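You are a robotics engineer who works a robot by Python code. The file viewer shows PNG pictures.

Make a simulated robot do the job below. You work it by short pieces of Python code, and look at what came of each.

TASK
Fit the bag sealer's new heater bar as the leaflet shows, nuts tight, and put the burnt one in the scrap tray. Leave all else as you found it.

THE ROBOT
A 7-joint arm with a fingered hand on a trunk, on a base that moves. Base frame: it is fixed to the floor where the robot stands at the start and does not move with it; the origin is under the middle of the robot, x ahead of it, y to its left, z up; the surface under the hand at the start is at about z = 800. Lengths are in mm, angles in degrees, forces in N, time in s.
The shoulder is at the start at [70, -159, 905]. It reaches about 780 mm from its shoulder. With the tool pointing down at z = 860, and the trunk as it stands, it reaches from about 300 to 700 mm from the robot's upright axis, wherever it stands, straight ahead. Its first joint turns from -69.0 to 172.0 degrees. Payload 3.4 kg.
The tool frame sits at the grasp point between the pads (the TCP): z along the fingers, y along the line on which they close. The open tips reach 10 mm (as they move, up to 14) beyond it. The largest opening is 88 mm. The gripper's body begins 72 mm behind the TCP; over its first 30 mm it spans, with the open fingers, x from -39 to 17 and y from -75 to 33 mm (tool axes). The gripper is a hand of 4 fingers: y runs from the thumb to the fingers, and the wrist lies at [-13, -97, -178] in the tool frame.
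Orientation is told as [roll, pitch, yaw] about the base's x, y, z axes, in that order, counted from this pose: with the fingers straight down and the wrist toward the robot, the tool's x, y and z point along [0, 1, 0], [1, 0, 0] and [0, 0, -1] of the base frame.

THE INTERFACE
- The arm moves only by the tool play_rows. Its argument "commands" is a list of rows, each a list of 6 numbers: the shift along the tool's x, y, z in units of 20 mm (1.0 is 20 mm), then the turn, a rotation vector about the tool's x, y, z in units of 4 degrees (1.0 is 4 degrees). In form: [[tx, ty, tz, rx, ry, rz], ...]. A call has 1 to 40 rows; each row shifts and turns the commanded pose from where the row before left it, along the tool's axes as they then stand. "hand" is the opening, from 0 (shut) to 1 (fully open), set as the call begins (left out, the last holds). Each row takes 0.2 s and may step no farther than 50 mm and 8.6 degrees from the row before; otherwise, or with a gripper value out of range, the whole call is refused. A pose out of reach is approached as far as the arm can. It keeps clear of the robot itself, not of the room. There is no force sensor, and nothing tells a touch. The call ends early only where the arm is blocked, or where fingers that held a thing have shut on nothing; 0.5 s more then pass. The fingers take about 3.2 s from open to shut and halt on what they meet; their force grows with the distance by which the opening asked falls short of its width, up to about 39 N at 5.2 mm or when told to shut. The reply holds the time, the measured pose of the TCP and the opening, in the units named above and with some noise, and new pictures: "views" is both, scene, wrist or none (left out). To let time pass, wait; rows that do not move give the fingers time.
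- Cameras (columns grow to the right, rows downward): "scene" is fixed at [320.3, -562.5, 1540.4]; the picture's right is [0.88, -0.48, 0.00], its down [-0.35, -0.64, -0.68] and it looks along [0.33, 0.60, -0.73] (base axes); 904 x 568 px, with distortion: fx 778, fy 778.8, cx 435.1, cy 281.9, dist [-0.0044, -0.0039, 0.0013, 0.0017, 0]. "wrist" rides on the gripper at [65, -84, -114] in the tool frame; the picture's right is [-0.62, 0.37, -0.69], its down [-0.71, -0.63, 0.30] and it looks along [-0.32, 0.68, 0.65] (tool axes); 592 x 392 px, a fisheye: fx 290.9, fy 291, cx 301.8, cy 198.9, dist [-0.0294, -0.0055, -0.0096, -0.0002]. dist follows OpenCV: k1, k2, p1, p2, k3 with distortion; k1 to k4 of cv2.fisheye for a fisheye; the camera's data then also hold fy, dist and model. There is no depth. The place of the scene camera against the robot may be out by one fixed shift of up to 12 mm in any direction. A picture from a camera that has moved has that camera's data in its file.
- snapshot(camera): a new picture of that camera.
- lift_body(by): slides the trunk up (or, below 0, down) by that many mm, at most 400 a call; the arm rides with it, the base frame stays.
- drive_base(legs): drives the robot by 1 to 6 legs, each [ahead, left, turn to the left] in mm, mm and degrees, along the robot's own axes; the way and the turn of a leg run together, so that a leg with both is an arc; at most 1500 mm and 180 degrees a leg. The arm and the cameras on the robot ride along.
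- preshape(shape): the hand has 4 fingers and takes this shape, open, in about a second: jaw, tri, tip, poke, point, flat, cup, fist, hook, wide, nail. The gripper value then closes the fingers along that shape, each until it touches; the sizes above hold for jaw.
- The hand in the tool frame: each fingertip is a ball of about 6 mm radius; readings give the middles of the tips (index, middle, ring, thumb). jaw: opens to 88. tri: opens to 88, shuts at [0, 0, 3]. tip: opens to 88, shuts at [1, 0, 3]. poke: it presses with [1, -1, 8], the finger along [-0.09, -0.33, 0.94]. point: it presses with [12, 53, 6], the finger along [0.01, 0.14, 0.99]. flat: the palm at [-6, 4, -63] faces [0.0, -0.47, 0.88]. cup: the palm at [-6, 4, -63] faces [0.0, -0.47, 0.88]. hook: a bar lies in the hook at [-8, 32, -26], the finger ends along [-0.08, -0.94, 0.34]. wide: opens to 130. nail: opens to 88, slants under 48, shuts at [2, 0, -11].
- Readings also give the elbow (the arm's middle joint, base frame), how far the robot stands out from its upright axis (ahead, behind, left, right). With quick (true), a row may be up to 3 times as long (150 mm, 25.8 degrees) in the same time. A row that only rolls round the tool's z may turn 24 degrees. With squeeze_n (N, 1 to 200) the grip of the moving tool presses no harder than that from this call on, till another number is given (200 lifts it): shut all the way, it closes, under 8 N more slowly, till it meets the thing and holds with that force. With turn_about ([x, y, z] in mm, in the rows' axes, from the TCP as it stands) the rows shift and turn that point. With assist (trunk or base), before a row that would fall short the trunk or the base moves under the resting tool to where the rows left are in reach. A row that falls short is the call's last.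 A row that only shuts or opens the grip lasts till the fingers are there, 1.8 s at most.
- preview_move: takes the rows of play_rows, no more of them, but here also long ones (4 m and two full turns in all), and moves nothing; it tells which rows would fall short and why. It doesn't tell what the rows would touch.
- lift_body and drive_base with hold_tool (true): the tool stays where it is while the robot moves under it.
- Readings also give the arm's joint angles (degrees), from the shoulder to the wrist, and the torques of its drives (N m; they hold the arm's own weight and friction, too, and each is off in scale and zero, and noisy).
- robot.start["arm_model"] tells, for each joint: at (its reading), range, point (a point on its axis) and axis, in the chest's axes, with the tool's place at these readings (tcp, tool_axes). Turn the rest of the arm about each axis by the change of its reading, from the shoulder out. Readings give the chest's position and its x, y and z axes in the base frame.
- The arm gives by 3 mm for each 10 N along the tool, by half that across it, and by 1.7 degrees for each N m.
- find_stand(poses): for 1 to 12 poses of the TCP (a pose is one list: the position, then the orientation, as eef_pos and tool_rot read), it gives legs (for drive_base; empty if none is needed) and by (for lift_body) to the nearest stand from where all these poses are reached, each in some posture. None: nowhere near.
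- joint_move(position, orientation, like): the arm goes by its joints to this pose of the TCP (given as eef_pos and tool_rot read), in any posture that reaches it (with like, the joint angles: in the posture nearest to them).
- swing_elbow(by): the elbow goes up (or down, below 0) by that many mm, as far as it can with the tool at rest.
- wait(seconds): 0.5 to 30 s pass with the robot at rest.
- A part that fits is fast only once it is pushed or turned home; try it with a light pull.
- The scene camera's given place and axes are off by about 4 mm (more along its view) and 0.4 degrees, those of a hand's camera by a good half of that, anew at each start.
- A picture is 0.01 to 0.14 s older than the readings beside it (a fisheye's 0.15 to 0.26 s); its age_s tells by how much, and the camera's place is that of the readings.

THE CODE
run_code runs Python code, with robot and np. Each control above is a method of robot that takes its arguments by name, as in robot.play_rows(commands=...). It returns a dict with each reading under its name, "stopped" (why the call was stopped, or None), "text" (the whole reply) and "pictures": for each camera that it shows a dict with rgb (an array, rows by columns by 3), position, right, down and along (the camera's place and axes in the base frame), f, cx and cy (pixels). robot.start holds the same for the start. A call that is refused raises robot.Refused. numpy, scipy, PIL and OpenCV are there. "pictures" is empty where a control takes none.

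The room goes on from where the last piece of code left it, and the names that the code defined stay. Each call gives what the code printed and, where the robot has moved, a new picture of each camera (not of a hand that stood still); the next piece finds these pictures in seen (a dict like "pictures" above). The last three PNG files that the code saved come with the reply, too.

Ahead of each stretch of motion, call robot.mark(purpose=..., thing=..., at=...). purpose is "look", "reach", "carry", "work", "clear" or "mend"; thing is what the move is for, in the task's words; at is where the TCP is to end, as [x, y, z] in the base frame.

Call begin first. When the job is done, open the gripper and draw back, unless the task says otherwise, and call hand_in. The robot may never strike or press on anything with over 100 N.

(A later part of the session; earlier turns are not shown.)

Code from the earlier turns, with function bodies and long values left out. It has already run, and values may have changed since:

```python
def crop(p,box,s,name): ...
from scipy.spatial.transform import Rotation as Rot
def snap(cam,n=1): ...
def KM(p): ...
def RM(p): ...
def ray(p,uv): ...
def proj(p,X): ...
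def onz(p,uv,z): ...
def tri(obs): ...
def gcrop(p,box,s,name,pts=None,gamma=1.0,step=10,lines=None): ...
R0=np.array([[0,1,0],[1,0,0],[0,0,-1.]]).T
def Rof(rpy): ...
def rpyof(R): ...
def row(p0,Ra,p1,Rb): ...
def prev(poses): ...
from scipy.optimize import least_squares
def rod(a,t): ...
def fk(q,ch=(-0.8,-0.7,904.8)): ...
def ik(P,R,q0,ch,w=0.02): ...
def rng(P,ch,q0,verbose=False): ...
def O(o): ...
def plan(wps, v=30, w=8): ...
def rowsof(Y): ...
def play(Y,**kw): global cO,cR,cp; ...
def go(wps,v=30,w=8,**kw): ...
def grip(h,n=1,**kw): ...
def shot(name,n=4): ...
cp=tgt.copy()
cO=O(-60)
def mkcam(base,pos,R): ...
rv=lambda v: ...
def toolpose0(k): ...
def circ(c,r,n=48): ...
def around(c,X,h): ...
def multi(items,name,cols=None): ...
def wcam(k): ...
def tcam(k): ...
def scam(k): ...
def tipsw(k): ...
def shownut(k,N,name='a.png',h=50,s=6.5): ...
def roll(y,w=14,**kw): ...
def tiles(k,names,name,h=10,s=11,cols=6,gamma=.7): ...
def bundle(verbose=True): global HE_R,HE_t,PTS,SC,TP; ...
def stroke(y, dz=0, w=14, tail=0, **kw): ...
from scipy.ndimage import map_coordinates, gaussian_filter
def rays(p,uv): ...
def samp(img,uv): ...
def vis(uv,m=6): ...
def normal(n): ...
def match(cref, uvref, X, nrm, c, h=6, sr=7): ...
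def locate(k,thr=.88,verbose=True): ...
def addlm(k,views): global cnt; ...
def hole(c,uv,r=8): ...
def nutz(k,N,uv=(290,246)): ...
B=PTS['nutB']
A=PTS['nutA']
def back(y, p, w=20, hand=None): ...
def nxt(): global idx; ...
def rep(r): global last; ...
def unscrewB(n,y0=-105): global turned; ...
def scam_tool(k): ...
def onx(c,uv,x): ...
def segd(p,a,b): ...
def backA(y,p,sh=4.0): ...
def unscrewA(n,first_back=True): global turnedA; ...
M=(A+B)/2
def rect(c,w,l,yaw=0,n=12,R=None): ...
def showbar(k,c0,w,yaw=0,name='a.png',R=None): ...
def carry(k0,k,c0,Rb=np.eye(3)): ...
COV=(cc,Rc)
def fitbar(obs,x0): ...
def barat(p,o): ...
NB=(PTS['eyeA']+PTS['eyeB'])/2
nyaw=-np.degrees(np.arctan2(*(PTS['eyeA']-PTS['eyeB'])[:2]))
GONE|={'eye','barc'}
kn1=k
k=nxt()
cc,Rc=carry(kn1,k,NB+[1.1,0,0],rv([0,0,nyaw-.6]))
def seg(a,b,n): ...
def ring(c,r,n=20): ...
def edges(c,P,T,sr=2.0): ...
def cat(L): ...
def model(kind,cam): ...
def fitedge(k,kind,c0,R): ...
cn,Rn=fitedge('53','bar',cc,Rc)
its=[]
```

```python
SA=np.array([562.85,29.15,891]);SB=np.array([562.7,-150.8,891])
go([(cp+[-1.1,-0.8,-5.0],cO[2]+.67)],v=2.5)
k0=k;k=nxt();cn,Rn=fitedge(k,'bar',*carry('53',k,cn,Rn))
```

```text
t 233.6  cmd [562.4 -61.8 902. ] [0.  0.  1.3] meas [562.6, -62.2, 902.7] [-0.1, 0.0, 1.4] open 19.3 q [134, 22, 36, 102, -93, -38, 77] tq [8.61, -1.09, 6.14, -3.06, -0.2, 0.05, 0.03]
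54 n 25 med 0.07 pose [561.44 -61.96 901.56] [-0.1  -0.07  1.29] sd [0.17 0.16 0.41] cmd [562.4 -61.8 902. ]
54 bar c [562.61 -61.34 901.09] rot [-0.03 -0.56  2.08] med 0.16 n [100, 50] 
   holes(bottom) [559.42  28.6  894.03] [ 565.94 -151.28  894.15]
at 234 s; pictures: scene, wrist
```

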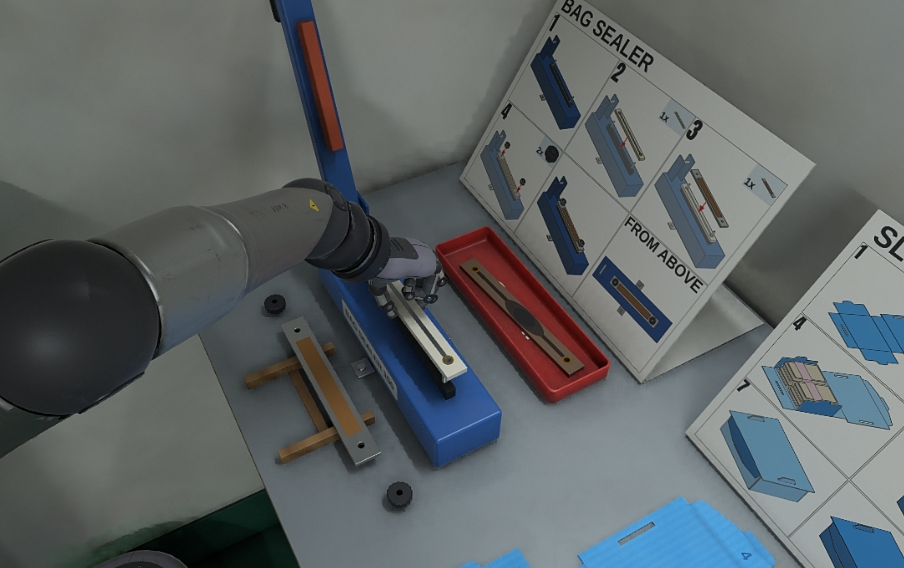

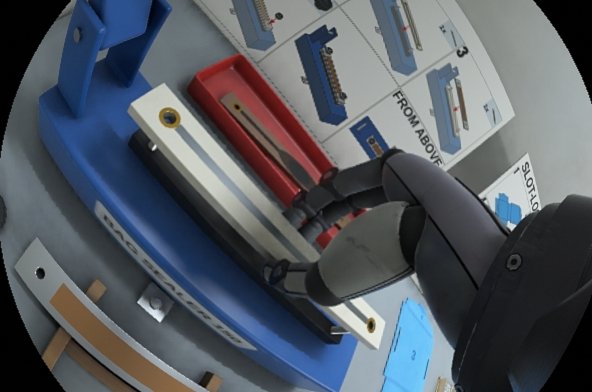

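```python
def track(k,kind,cn,Rn,kp):
    c,R=carry(kp,k,cn,Rn);best=None
    for dy in (0,-1.5,1.5,-3,3):
        Rr=rv([0,0,dy])@R;sc=0
        for cam,nm in ((wcam(k),'w'),(scam(k),'s')):
            P,T=model(kind,nm);E,N,ok=edges(cam,c+P@Rr.T,T@Rr.T,1.5);sc+=ok.sum()
        if best is None or sc>best[0]: best=(sc,Rr)
    c,R=fitedge(k,kind,c,best[1]);p,Rt=TP[k]
    print('   in tool',Rt.T@(c-p),Rot.from_matrix(R0@Rt.T@R).as_rotvec(degrees=True),last['fingertips']);return c,R
cn,Rn=track(k,'bar',cn,Rn,k)
go([(cp+[0.2,0.4,-0.8],cO[2]-2.0)],v=2.5,w=.8)
k0=k;k=nxt();cn,Rn=track(k,'bar',cn,Rn,k0)
showbar(k,cn,24,R=Rn)
```

```text
54 bar c [562.61 -61.34 901.09] rot [-0.03 -0.56  2.08] med 0.16 n [100, 50] 
   holes(bottom) [559.42  28.6  894.03] [ 565.94 -151.28  894.15]
   in tool [0.6  1.18 0.47] [ 0.07 -0.49  0.78] [[5.9, 15.0, 2.7], [-7.2, 15.6, 3.0], [-20.8, -4.2, -55.0], [-0.6, -15.2, 2.4]]
t 234.6  cmd [562.6 -61.4 901.2] [ 0.   0.  -0.7] meas [563.8, -60.5, 900.4] [0.1, 0.2, -0.7] open 19.3 q [134, 21, 36, 102, -94, -39, 79] tq [9.43, -1.34, 5.43, -3.06, -0.16, 0.0, 0.06]
55 n 24 med 0.06 pose [562.01 -61.14 900.43] [ 0.08  0.01 -0.3 ] sd [0.18 0.15 0.53] cmd [562.6 -61.4 901.2]
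55 bar c [563.24 -60.62 900.12] rot [ 0.37 -0.02  0.34] med 0.13 n [97, 53] 
   holes(bottom) [562.71  29.42 893.7 ] [ 563.77 -150.57  892.53]
   in tool [0.53 1.23 0.31] [ 0.29 -0.03  0.64] [[5.9, 15.0, 2.7], [-7.2, 15.6, 3.0], [-20.8, -4.2, -55.0], [-0.6, -15.2, 2.4]]
at 235 s; pictures: scene, wrist, a.png
```

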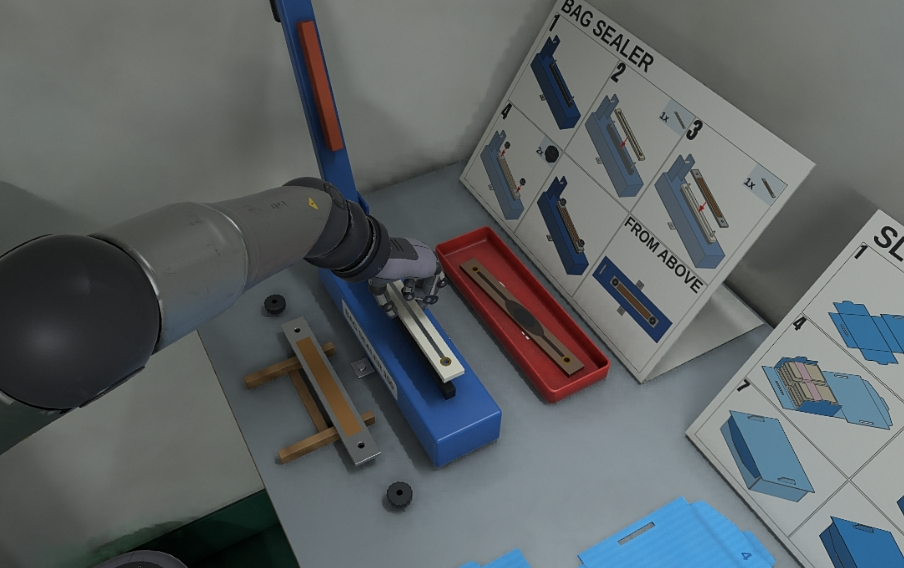

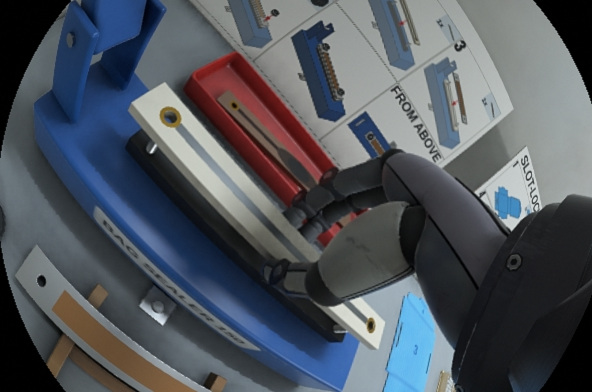

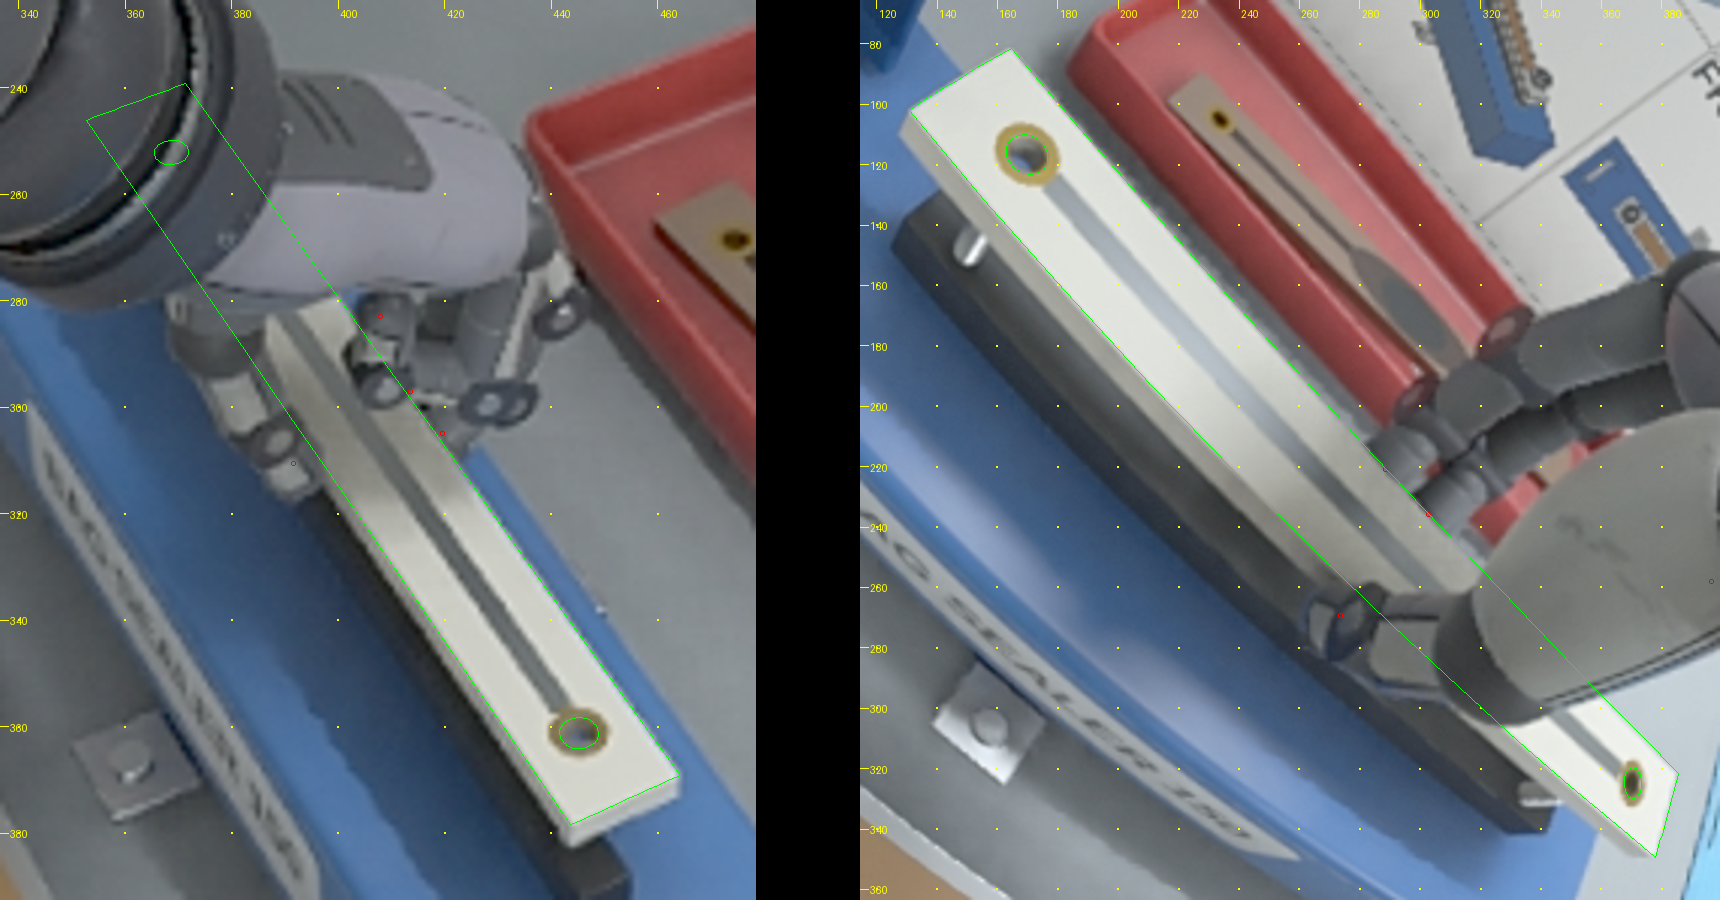

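```python
p=cp+[-.4,-.2,0];y=cO[2]-.5
play(np.array([np.r_[p+[0,0,dz],0,0,y] for dz in (-.2,-.6,-1.5,-3,-4.5,-6)]))
k0=k;k=nxt();cn,Rn=track(k,'bar',cn,Rn,k0)
showbar(k,cn,24,R=Rn)
```

```text
t 236.0  cmd [562.2 -61.6 895.2] [ 0.   0.  -1.2] meas [562.4, -60.2, 898.7] [0.1, 0.2, -1.1] open 20.7 q [134, 21, 36, 102, -94, -39, 80] tq [8.22, -1.16, 4.94, -2.64, -0.23, 0.07, 0.09]
56 n 25 med 0.07 pose [561.25 -60.9  897.34] [ 0.19  0.09 -1.17] sd [0.18 0.15 0.52] cmd [562.2 -61.6 895.2]
56 bar c [562.63 -59.64 897.1 ] rot [-0.68  0.34 -2.55] med 0.13 n [99, 53] 
   holes(bottom) [566.59  30.18 889.01] [ 558.58 -149.62  891.18]
   in tool [1.29 1.35 0.25] [-0.87  0.24 -1.39] [[6.9, 16.1, 2.9], [-7.2, 15.6, 3.0], [-20.8, -4.2, -55.0], [0.2, -16.3, 2.3]]
at 236 s; pictures: scene, wrist, a.png
```

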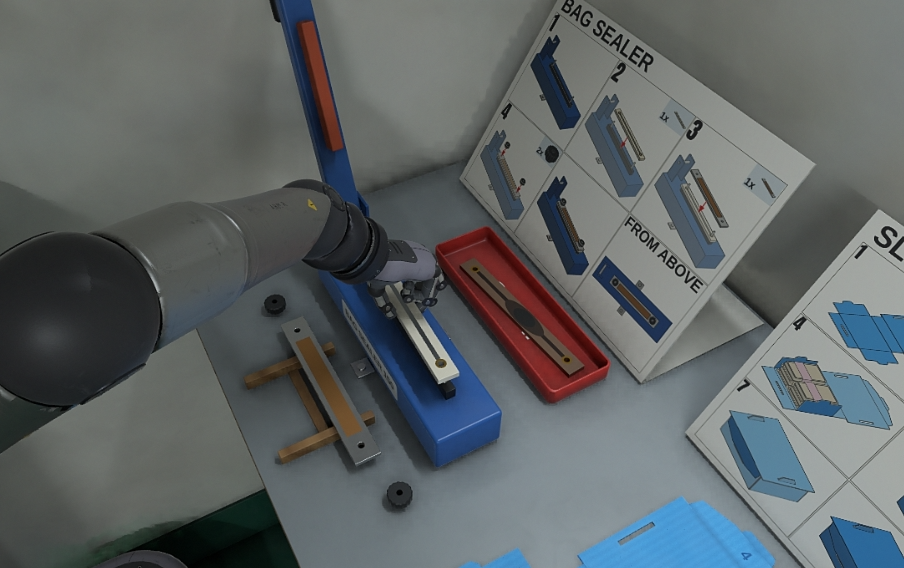

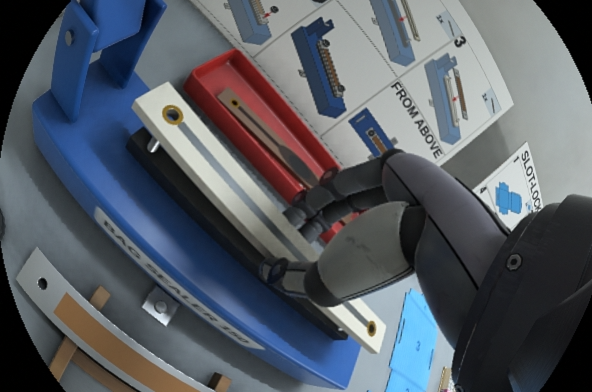

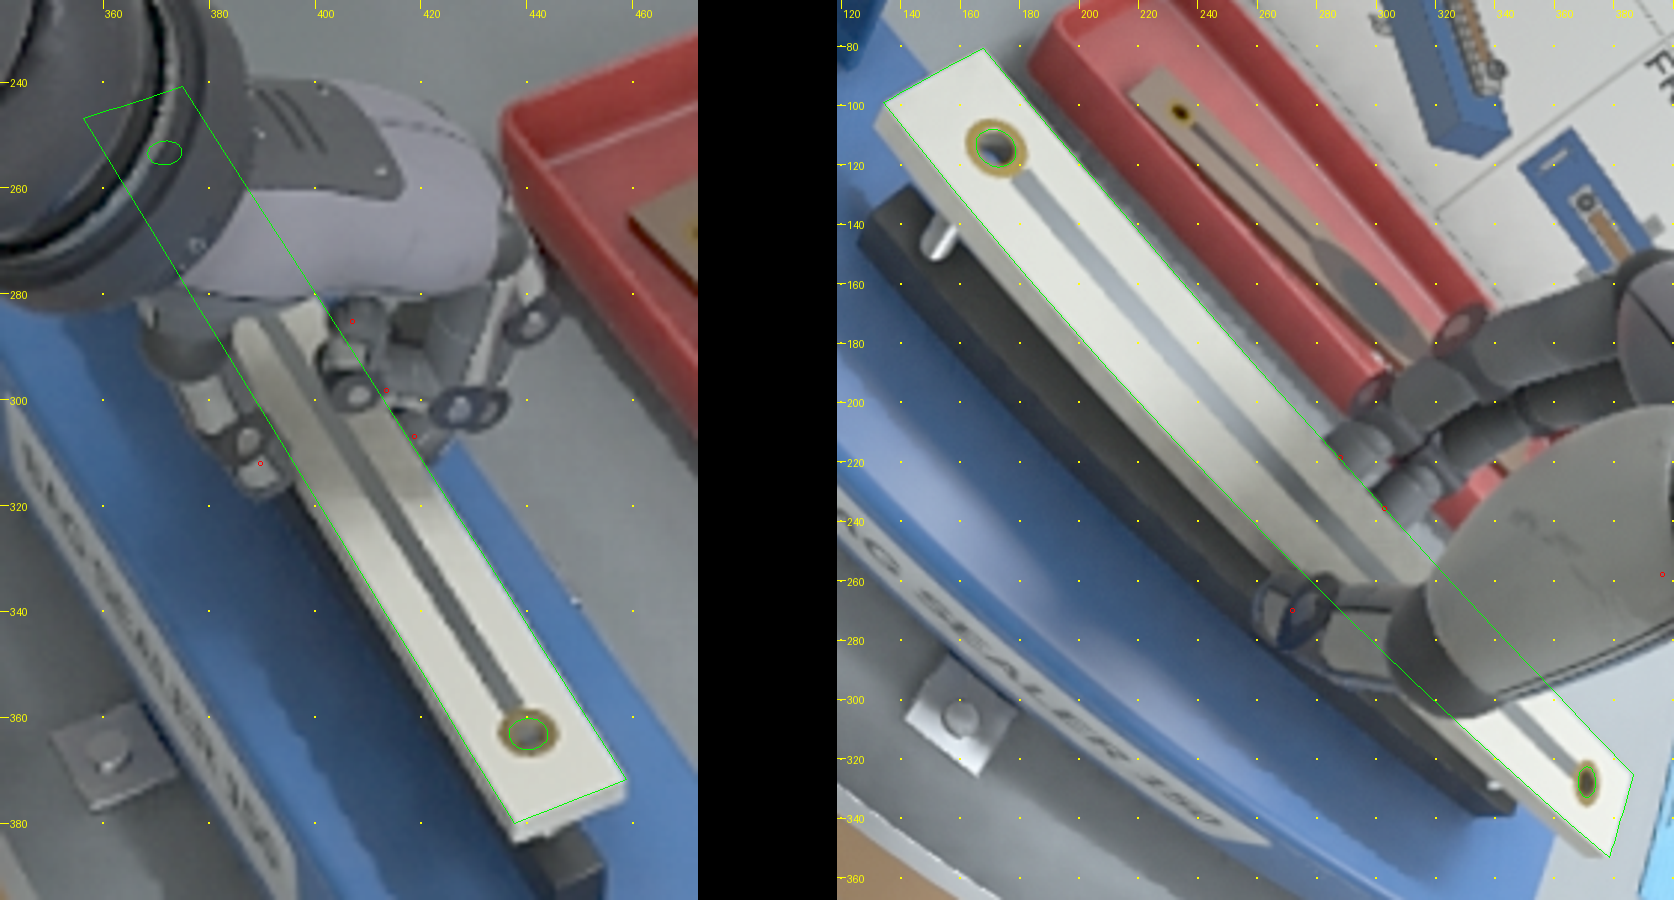

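```python
p=cp+[.1,-.9,1.1];y=cO[2]
play(np.array([np.r_[p,0,0,y+dy] for dy in (.2,.6,1.0,1.4,1.8,2.1,2.3)]))
k0=k;k=nxt();cn,Rn=track(k,'bar',cn,Rn,k0)
```

```text
t 237.5  cmd [562.3 -62.5 896.3] [0.  0.  1.1] meas [562.2, -62.4, 897.9] [0.2, -0.1, 0.8] open 20.7 q [134, 22, 37, 102, -95, -39, 79] tq [7.92, -0.45, 5.29, -2.54, -0.22, 0.03, 0.06]
57 n 26 med 0.08 pose [561.73 -62.35 896.96] [ 0.1  -0.2   0.65] sd [0.17 0.16 0.4 ] cmd [562.3 -62.5 896.3]
57 bar c [562.48 -60.92 897.32] rot [-0.57 -0.86 -2.11] med 0.14 n [101, 53] 
   holes(bottom) [565.91  28.94 889.45] [ 559.26 -150.93  891.2 ]
   in tool [ 1.42  0.77 -0.35] [-0.68 -0.66 -2.76] [[7.7, 14.8, 2.4], [-6.9, 15.0, 2.1], [-20.8, -4.2, -55.0], [0.2, -16.3, 2.3]]
at 237 s; pictures: scene, wrist
```

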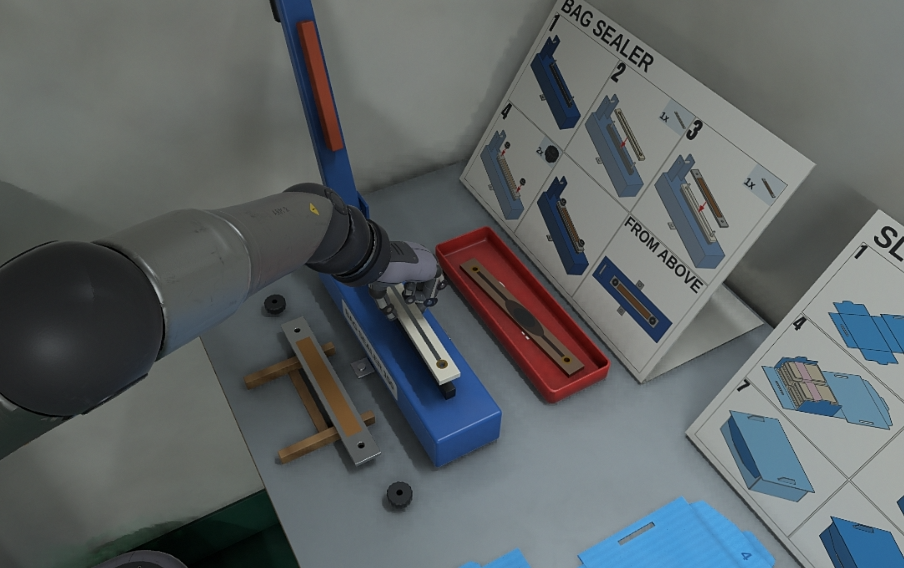

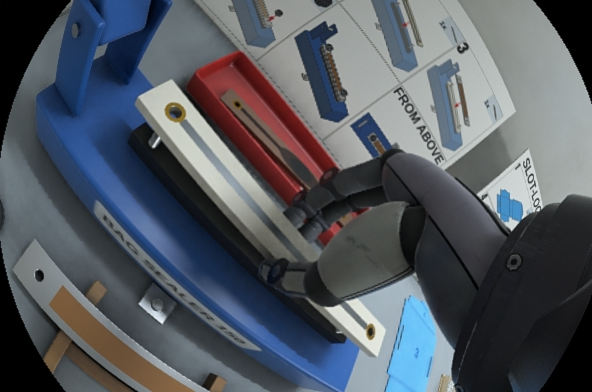

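```python
p=cp.copy();y=cO[2]
play(np.array([np.r_[p+[0,0,dz],0,0,y+dy] for dz,dy in ((.4,.2),(.8,.4),(1.1,.55),(1.4,.65))]))
k0=k;k=nxt();cn,Rn=track(k,'bar',cn,Rn,k0)
```

```text
t 238.5  cmd [562.3 -62.5 897.7] [0.  0.  1.7] meas [561.7, -62.5, 899.2] [0.2, 0.0, 1.6] open 20.1 q [134, 23, 37, 102, -95, -38, 77] tq [9.08, -0.46, 6.25, -2.89, -0.17, 0.13, 0.03]
58 n 25 med 0.07 pose [561.58 -62.68 897.41] [ 0.15 -0.14  1.23] sd [0.17 0.15 0.41] cmd [562.3 -62.5 897.7]
58 bar c [562.17 -61.39 897.37] rot [-1.36 -0.85 -0.45] med 0.12 n [101, 54] 
   holes(bottom) [562.99  28.42 888.24] [ 561.56 -151.53  892.51]
   in tool [1.28 0.62 0.05] [-1.52 -0.69 -1.67] [[7.7, 14.8, 2.4], [-7.0, 14.9, 3.5], [-20.8, -4.2, -55.0], [0.2, -16.3, 2.3]]
at 239 s; pictures: scene, wrist
```

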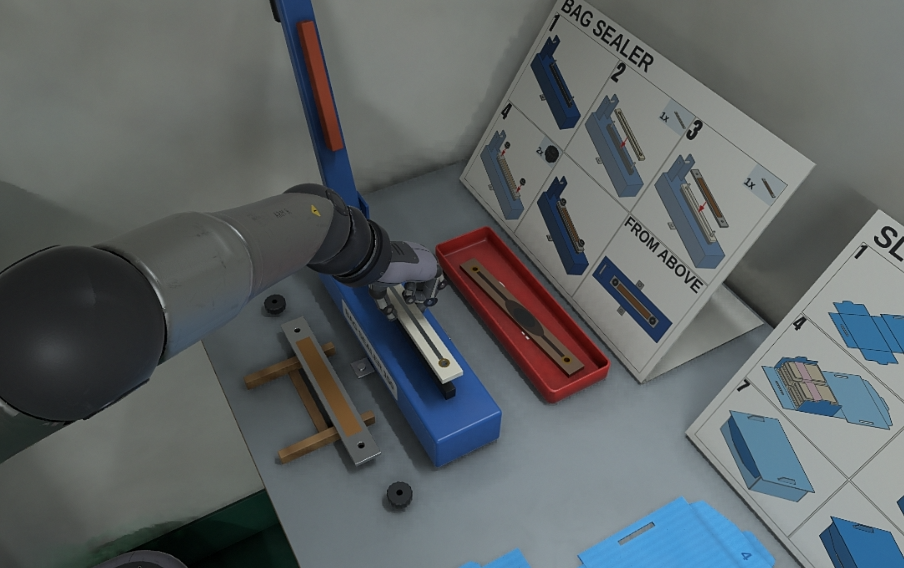

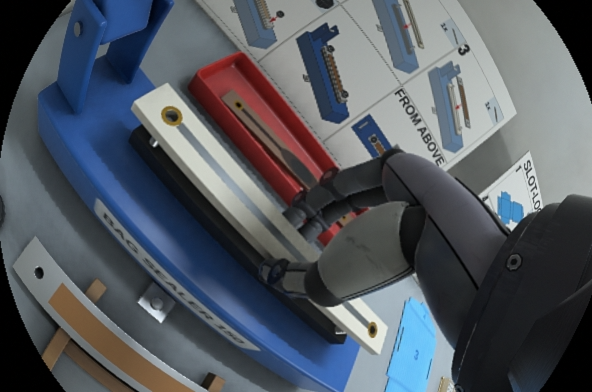

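```python
p=cp+[.5,.5,0];y=cO[2]
play(np.array([np.r_[p+[0,0,dz],0,0,y] for dz in (-.4,-1.2,-2.4,-3.6,-4.8)]))
k0=k;k=nxt();cn,Rn=track(k,'bar',cn,Rn,k0)
```

```text
t 240.0  cmd [562.8 -62.  892.9] [0.  0.  1.7] meas [564.0, -61.2, 893.5] [0.2, 0.0, 1.7] open 20.1 q [133, 22, 36, 102, -96, -38, 78] tq [9.52, -0.09, 5.47, -2.76, -0.29, 0.09, 0.09]
59 n 25 med 0.08 pose [562.63 -61.8  892.44] [ 0.2  -0.05  1.74] sd [0.16 0.15 0.41] cmd [562.8 -62.  892.9]
59 bar c [563.25 -60.51 892.31] rot [-0.88 -0.84  0.04] med 0.11 n [99, 53] 
   holes(bottom) [563.31  29.37 883.93] [ 563.4  -150.6   886.68]
   in tool [1.27 0.66 0.14] [-1.09 -0.79 -1.71] [[7.7, 14.8, 2.4], [-7.0, 14.9, 3.5], [-20.8, -4.2, -55.0], [0.2, -16.3, 2.3]]
at 240 s; pictures: scene, wrist
```

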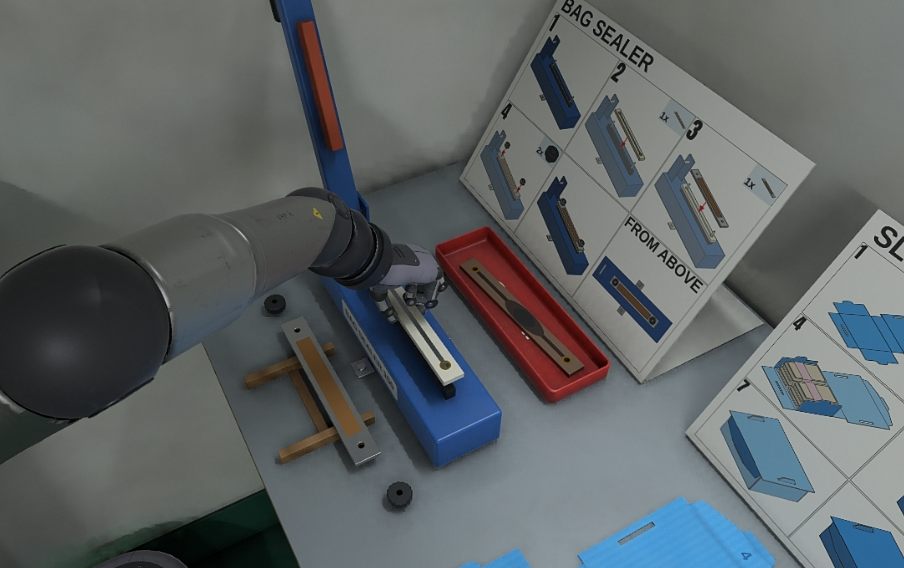

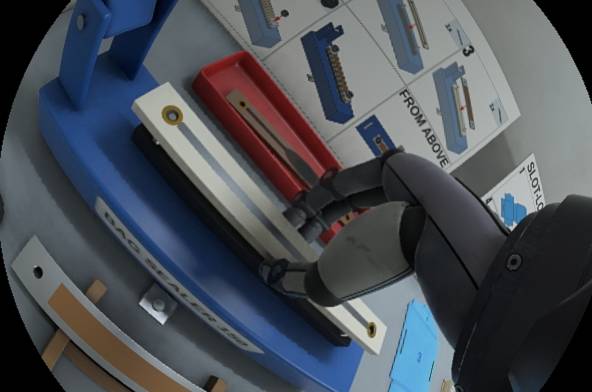

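```python
go([([562.7,-62.1,872.4],[0.3,0,1.6])],v=4)
k0=k;k=nxt();cn,Rn=track(k,'bar',cn,Rn,k0)
showbar(k,cn,24,R=Rn)
```

```text
t 241.6  cmd [562.7 -62.1 872.4] [0.3 0.  1.6] meas [562.8, -60.9, 874.8] [0.2, 0.0, 1.7] open 20.1 q [131, 21, 35, 102, -100, -36, 82] tq [8.28, -0.54, 4.59, -2.91, -0.31, 0.03, 0.03]
60 n 26 med 0.1 pose [562.47 -61.51 874.52] [ 0.13 -0.15  1.71] sd [0.15 0.13 0.48] cmd [562.7 -62.1 872.4]
60 bar c [563.01 -60.38 874.53] rot [-0.2  -0.57  0.13] med 0.11 n [92, 51] 
   holes(bottom) [562.87  29.59 867.21] [ 563.29 -150.41  867.85]
   in tool [ 1.11  0.57 -0.01] [-0.35 -0.42 -1.57] [[8.7, 15.3, 3.4], [-8.3, 15.3, 2.6], [-20.8, -4.2, -55.0], [0.2, -16.3, 2.3]]
at 242 s; pictures: scene, wrist, a.png
```

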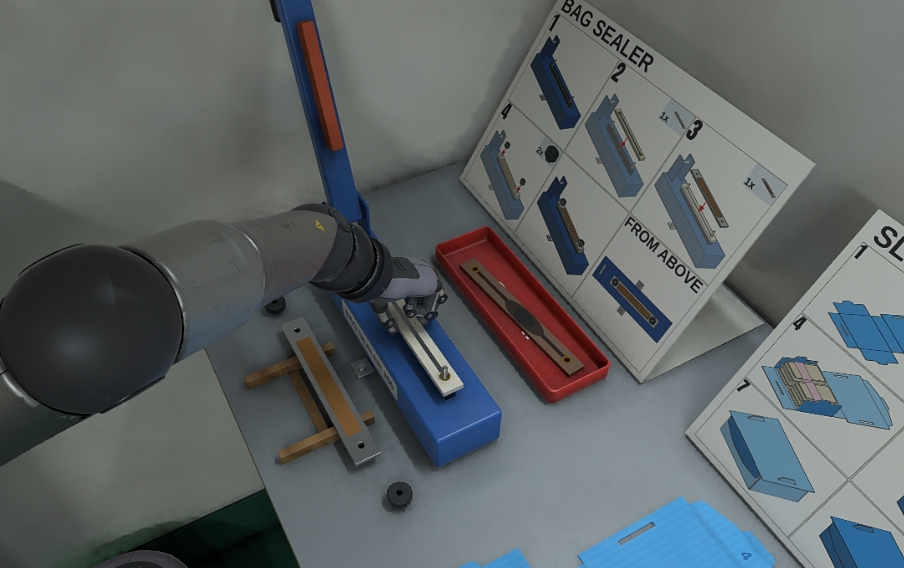

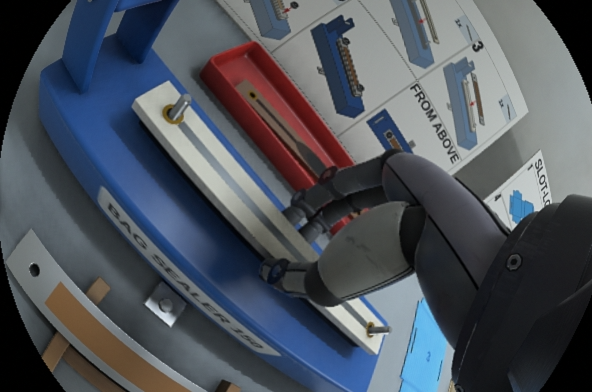

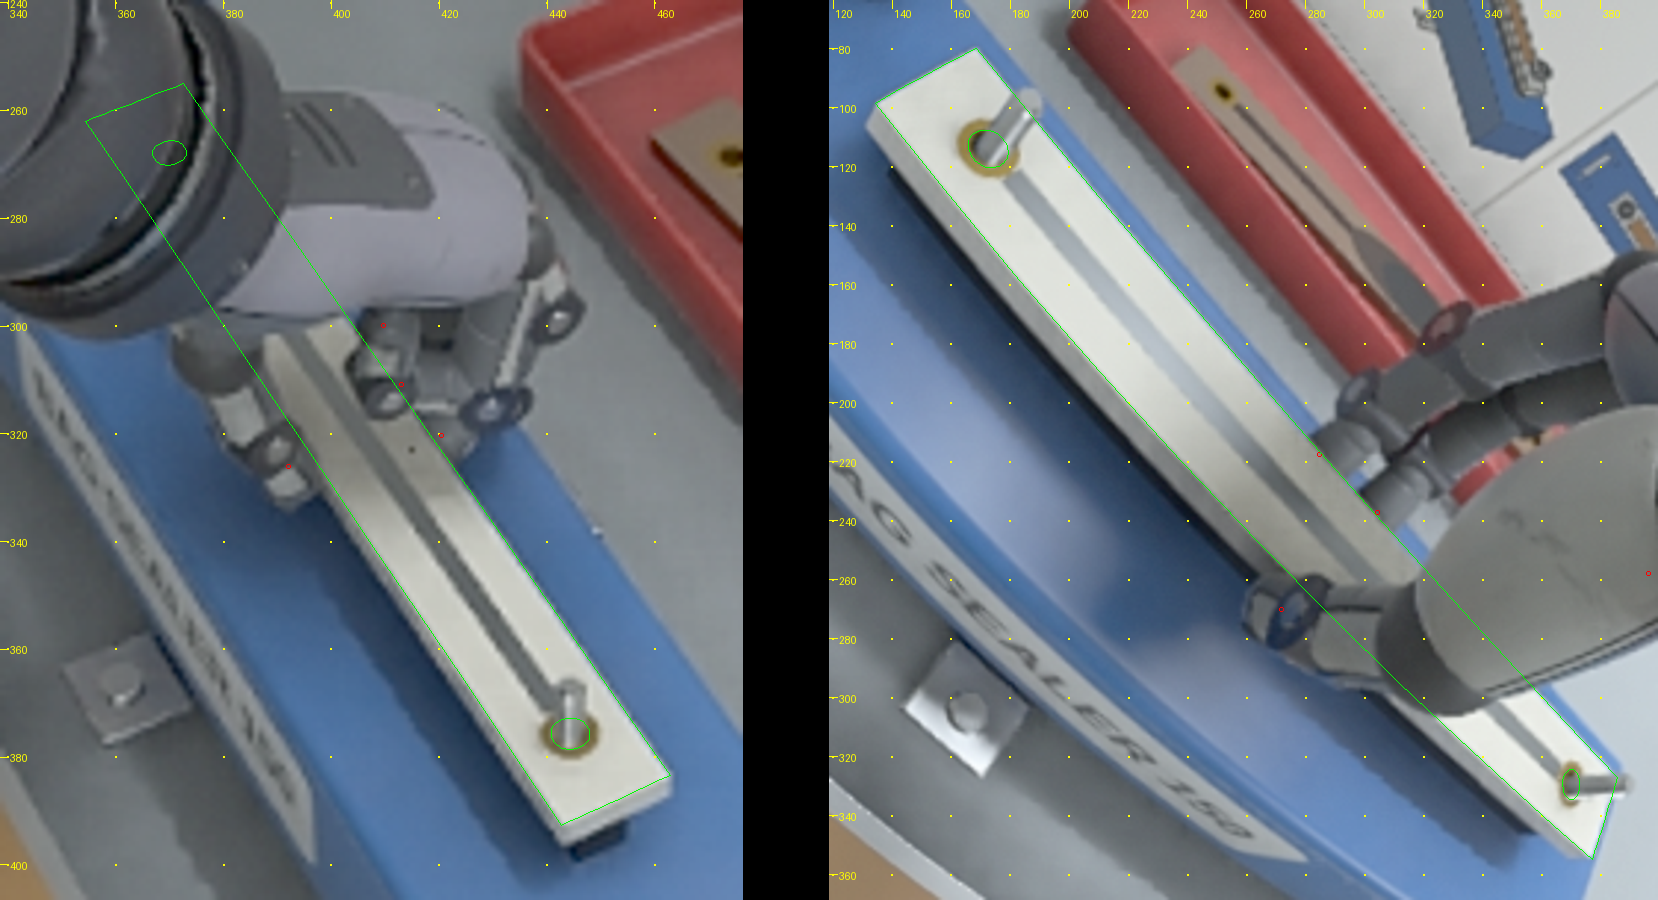

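```python
robot.mark(purpose='clear',thing='new heater bar',at=[562.7,-62,905])
grip(0.5);k0=k;k=nxt();cn,Rn=fitedge(k,'bar',cn,Rn)
cv_,Rv=fitedge('41','cover',*COV)
robot.mark(purpose='reach',thing='cover strip',at=[462.5,-60,817])
go([([562.7,-62,903],1.4),([510,-61.5,905],.5),([466,-61.3,865],0),([463.4,-61.3,835],0),([463.4,-61.3,816.8],0)],v=24)
k=nxt();print(tipsw(k));cv_,Rv=fitedge(k,'cover',cv_,Rv)
showbar(k,cv_,30,R=Rv)
```

```text
t 243.0  cmd [562.7 -62.1 872.4] [0.3 0.  1.6] meas [563.8, -62.7, 873.6] [0.2, 0.0, 1.7] open 43.7 q [131, 21, 35, 102, -100, -36, 82] tq [8.98, -0.54, 5.6, -2.52, -0.2, 0.03, 0.01]
61 n 25 med 0.09 pose [563.03 -62.5  872.11] [ 0.17 -0.14  1.73] sd [0.15 0.14 0.53] cmd [562.7 -62.1 872.4]
61 bar c [563.23 -60.54 873.06] rot [-0.69 -0.74  0.04] med 0.13 n [95, 51] 
   holes(bottom) [563.27  29.37 864.97] [ 563.38 -150.62  867.15]
41 cover c [462.75 -60.21 817.1 ] rot [-0.45  0.49 -0.24] med 0.16 n [57, 50] 
   holes(bottom) [463.06  29.73 810.39] [ 462.33 -150.26  811.82]
t 245.5  cmd [463.4 -61.3 816.8] [0. 0. 0.] meas [462.6, -59.5, 818.0] [0.1, -0.1, -0.4] open 43.8 q [131, 24, 33, 126, -127, -45, 116] tq [7.48, -1.11, 5.22, -1.84, -0.29, -0.24, 0.06]
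62 n 22 med 0.11 pose [461.62 -60.86 818.69] [ 0.12  0.01 -0.3 ] sd [0.6  0.28 0.75] cmd [463.4 -61.3 816.8]
[[488.96 -54.1  815.71]
 [489.48 -69.4  815.77]
 [454.72 -81.73 865.65]
 [432.52 -61.01 815.9 ]]
62 cover c [463.02 -60.24 816.66] rot [-0.57  0.42 -0.42] med 0.15 n [58, 50] 
   holes(bottom) [463.63  29.7  809.76] [ 462.32 -150.29  811.56]
at 245 s; pictures: scene, wrist, a.png
```

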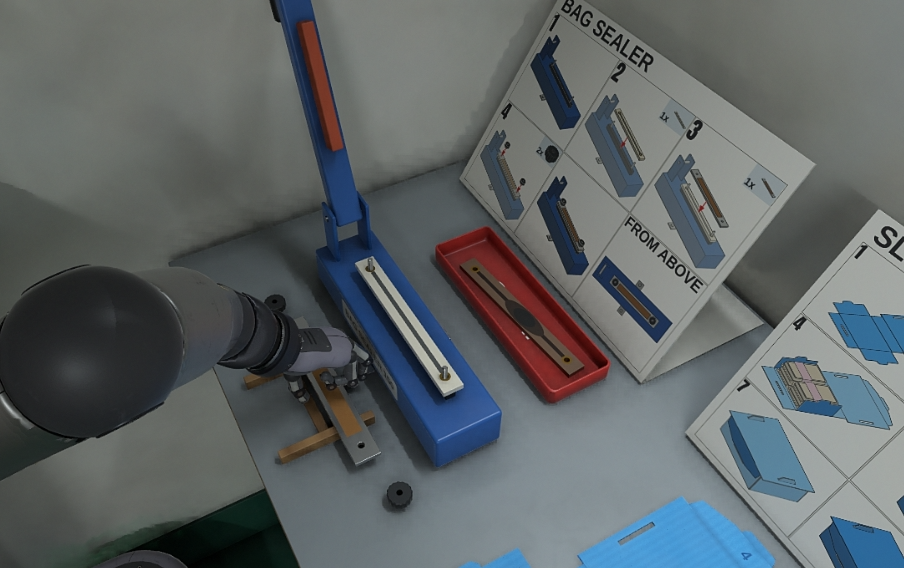

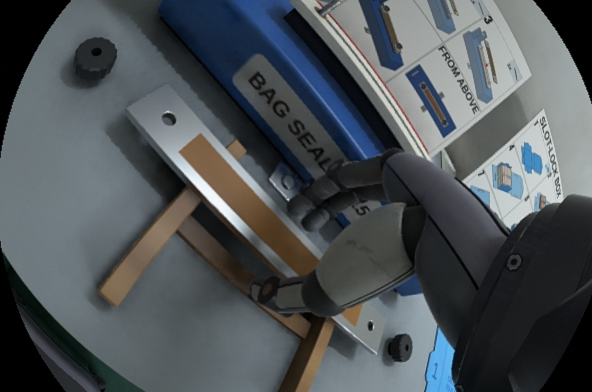

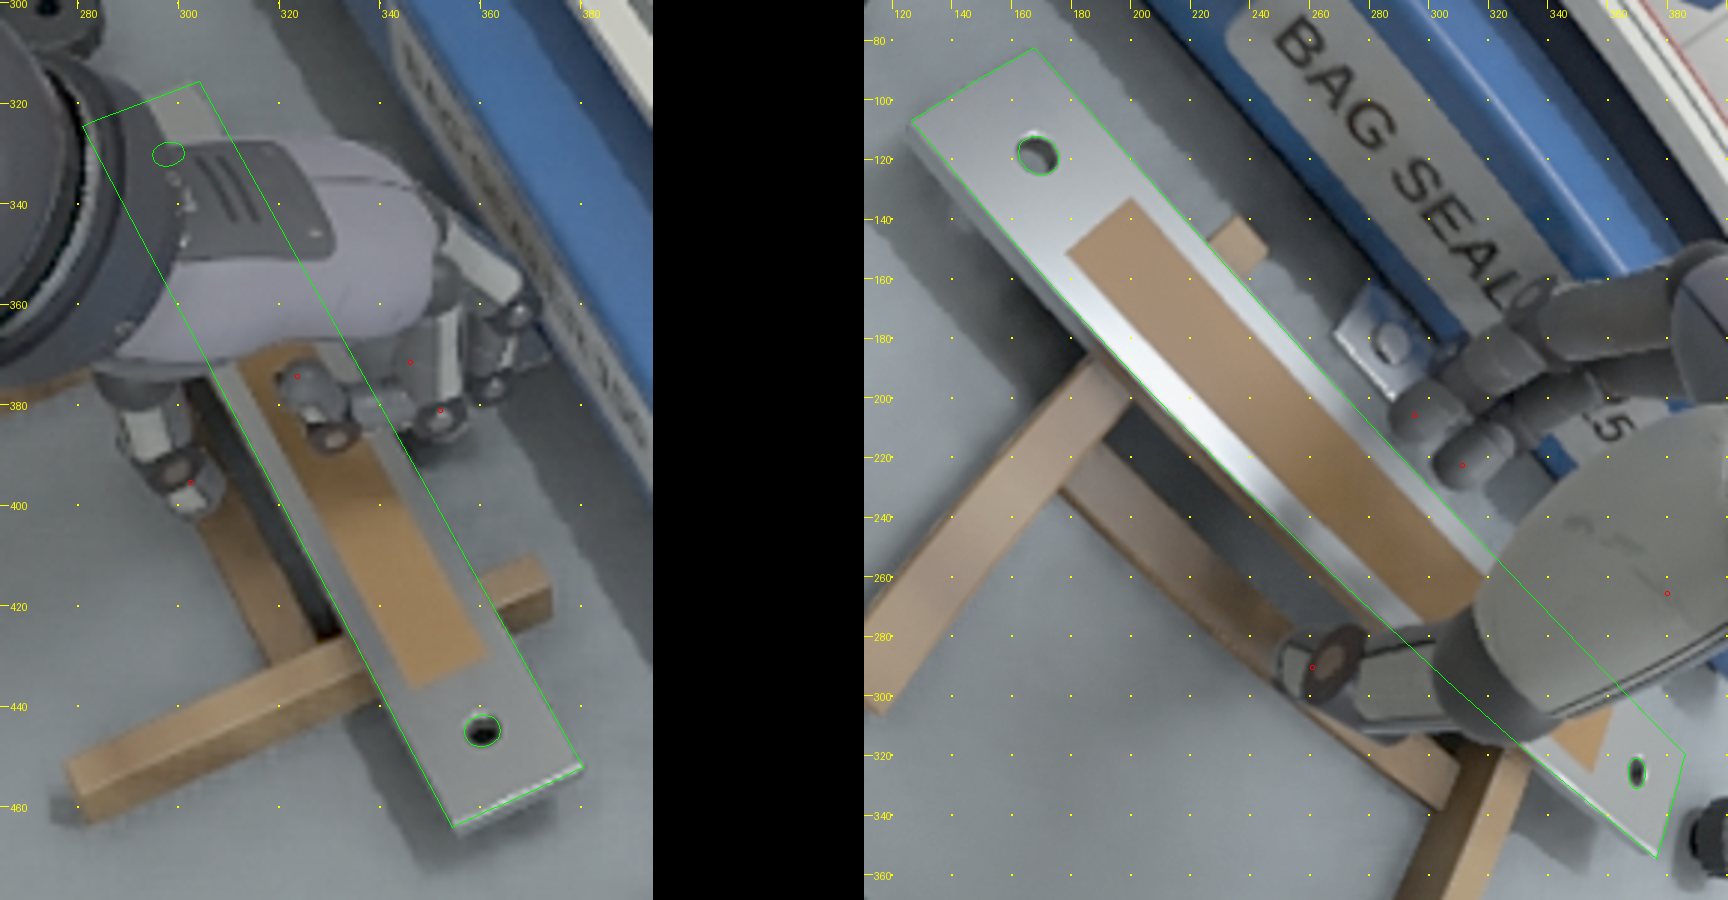

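```python
play(np.array([np.r_[cp+[0.9,0.2,-0.3],cO]]*5),hand=0,squeeze_n=18)
k=nxt();print(tipsw(k));cv_,Rv=fitedge(k,'cover',cv_,Rv);kv1=k
showbar(k,cv_,30,R=Rv)
```

```text
t 247.7  cmd [464.3 -61.1 816.5] [0. 0. 0.] meas [462.2, -59.2, 818.2] [0.1, -0.1, -0.4] open 23.1 q [131, 24, 33, 126, -127, -45, 116] tq [7.59, -0.74, 5.02, -1.42, -0.22, -0.1, 0.01]
63 n 22 med 0.1 pose [462.06 -60.05 817.84] [ 0.16  0.01 -0.28] sd [0.58 0.28 0.71] cmd [464.3 -61.1 816.5]
[[480.19 -53.13 813.46]
 [479.32 -67.43 815.42]
 [456.07 -81.27 871.49]
 [442.66 -60.35 815.25]]
63 cover c [463.35 -60.1  817.27] rot [-0.48  0.84 -0.  ] med 0.14 n [58, 49] 
   holes(bottom) [463.26  29.85 810.53] [ 463.27 -150.15  812.02]
at 248 s; pictures: scene, wrist, a.png
```

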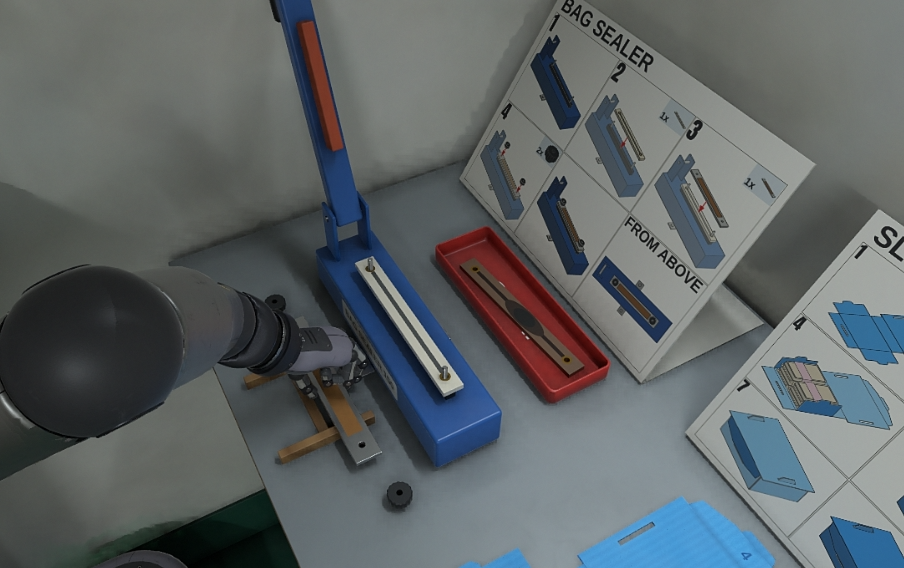

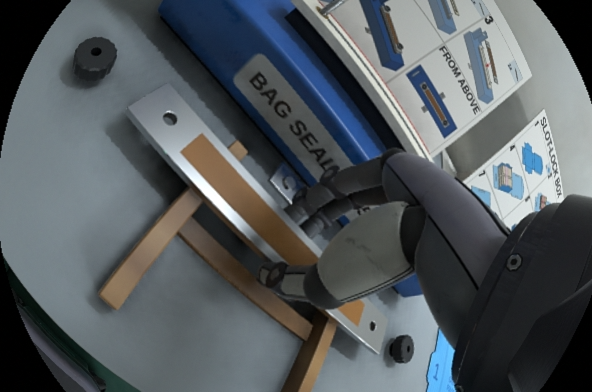

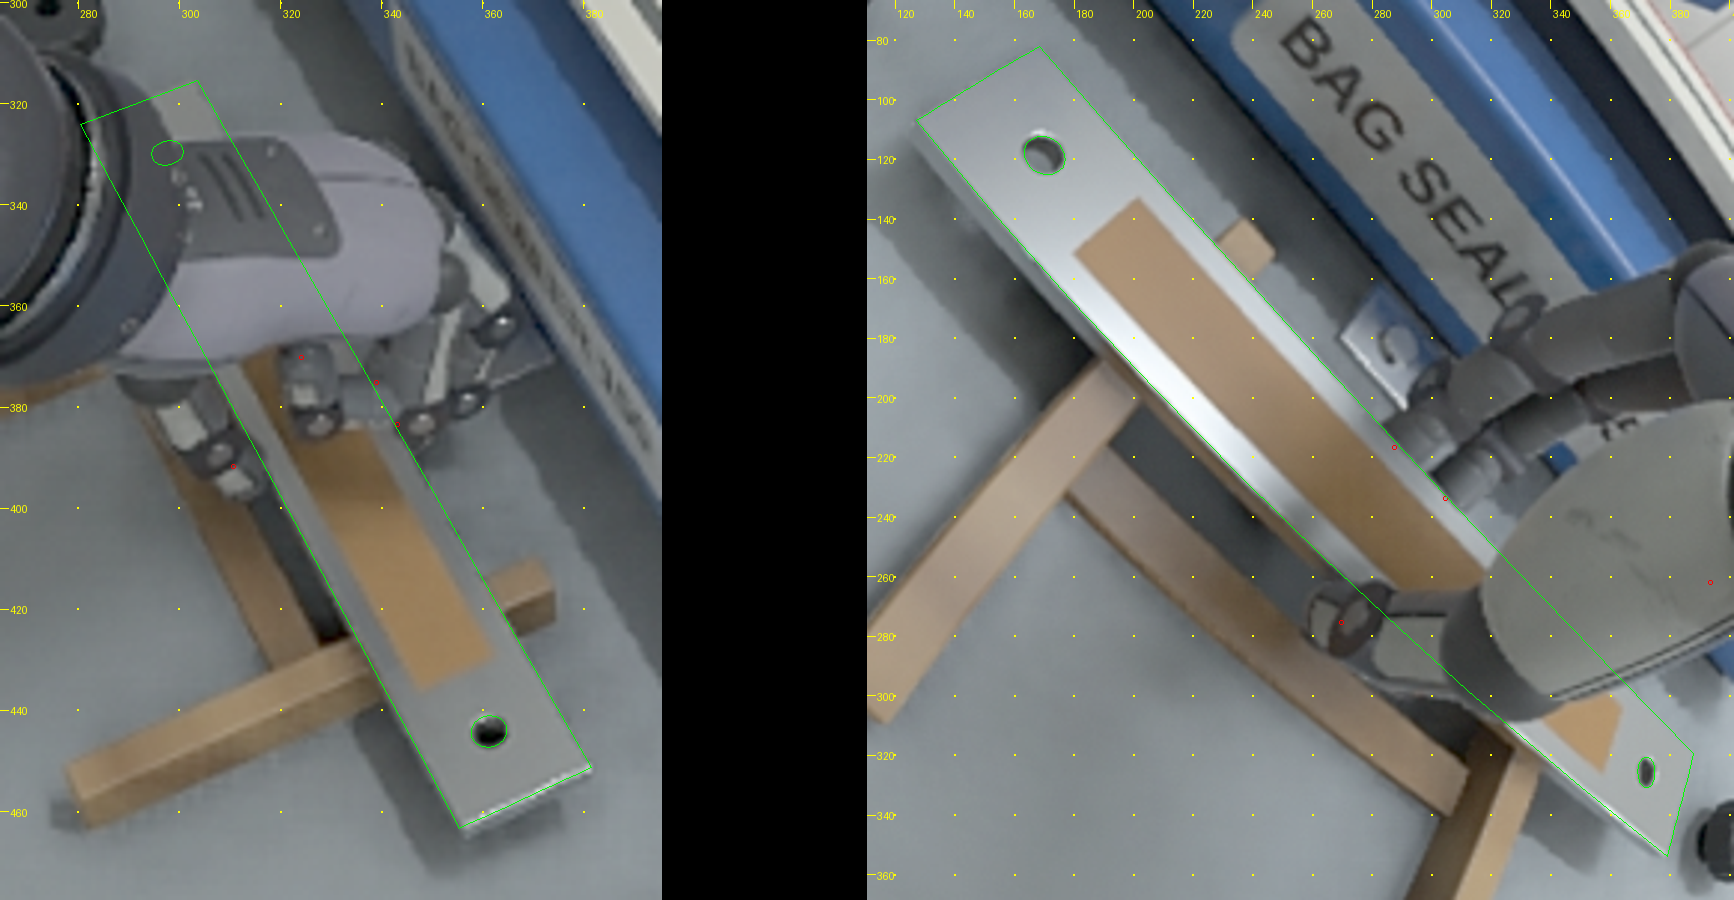

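```python
robot.mark(purpose='carry',thing='cover strip',at=[562.5,-60.9,879])
go([([464.3,-61.1,830],0)],v=6);assert last['opening']>19
go([([476,-61,885],0),([520,-61,912],-.2),([562.7,-60.9,910],-.35),([562.7,-60.9,901],-.35)],v=20)
k=nxt();cv_,Rv=track(k,'cover',cv_,Rv,kv1)
showbar(k,cv_,30,R=Rv)
```

```text
t 248.9  cmd [464.3 -61.1 830. ] [0. 0. 0.] meas [463.4, -60.5, 832.1] [0.1, -0.1, -0.3] open 24.0 q [134, 24, 33, 126, -124, -44, 113] tq [8.11, -0.21, 5.46, -1.73, -0.22, -0.18, 0.05]
t 251.4  cmd [562.7 -60.9 901. ] [ 0.   0.  -0.4] meas [563.3, -59.2, 901.7] [0.1, 0.0, -0.3] open 23.5 q [135, 21, 36, 102, -93, -39, 79] tq [8.91, -0.65, 5.3, -2.96, -0.3, 0.11, 0.1]
64 n 24 med 0.08 pose [562.93 -59.04 902.55] [ 0.08 -0.   -0.25] sd [0.18 0.16 0.52] cmd [562.7 -60.9 901. ]
64 cover c [563.77 -59.64 902.47] rot [-0.25  1.16 -1.37] med 0.16 n [57, 51] 
   holes(bottom) [565.8   30.31 896.06] [ 561.49 -149.64  896.89]
   in tool [-0.6   0.85  0.07] [-0.33  1.16 -1.12] [[5.9, 18.6, 2.7], [-8.3, 17.8, 2.5], [-21.1, -4.1, -55.5], [0.1, -18.8, 2.3]]
at 251 s; pictures: scene, wrist, a.png
```

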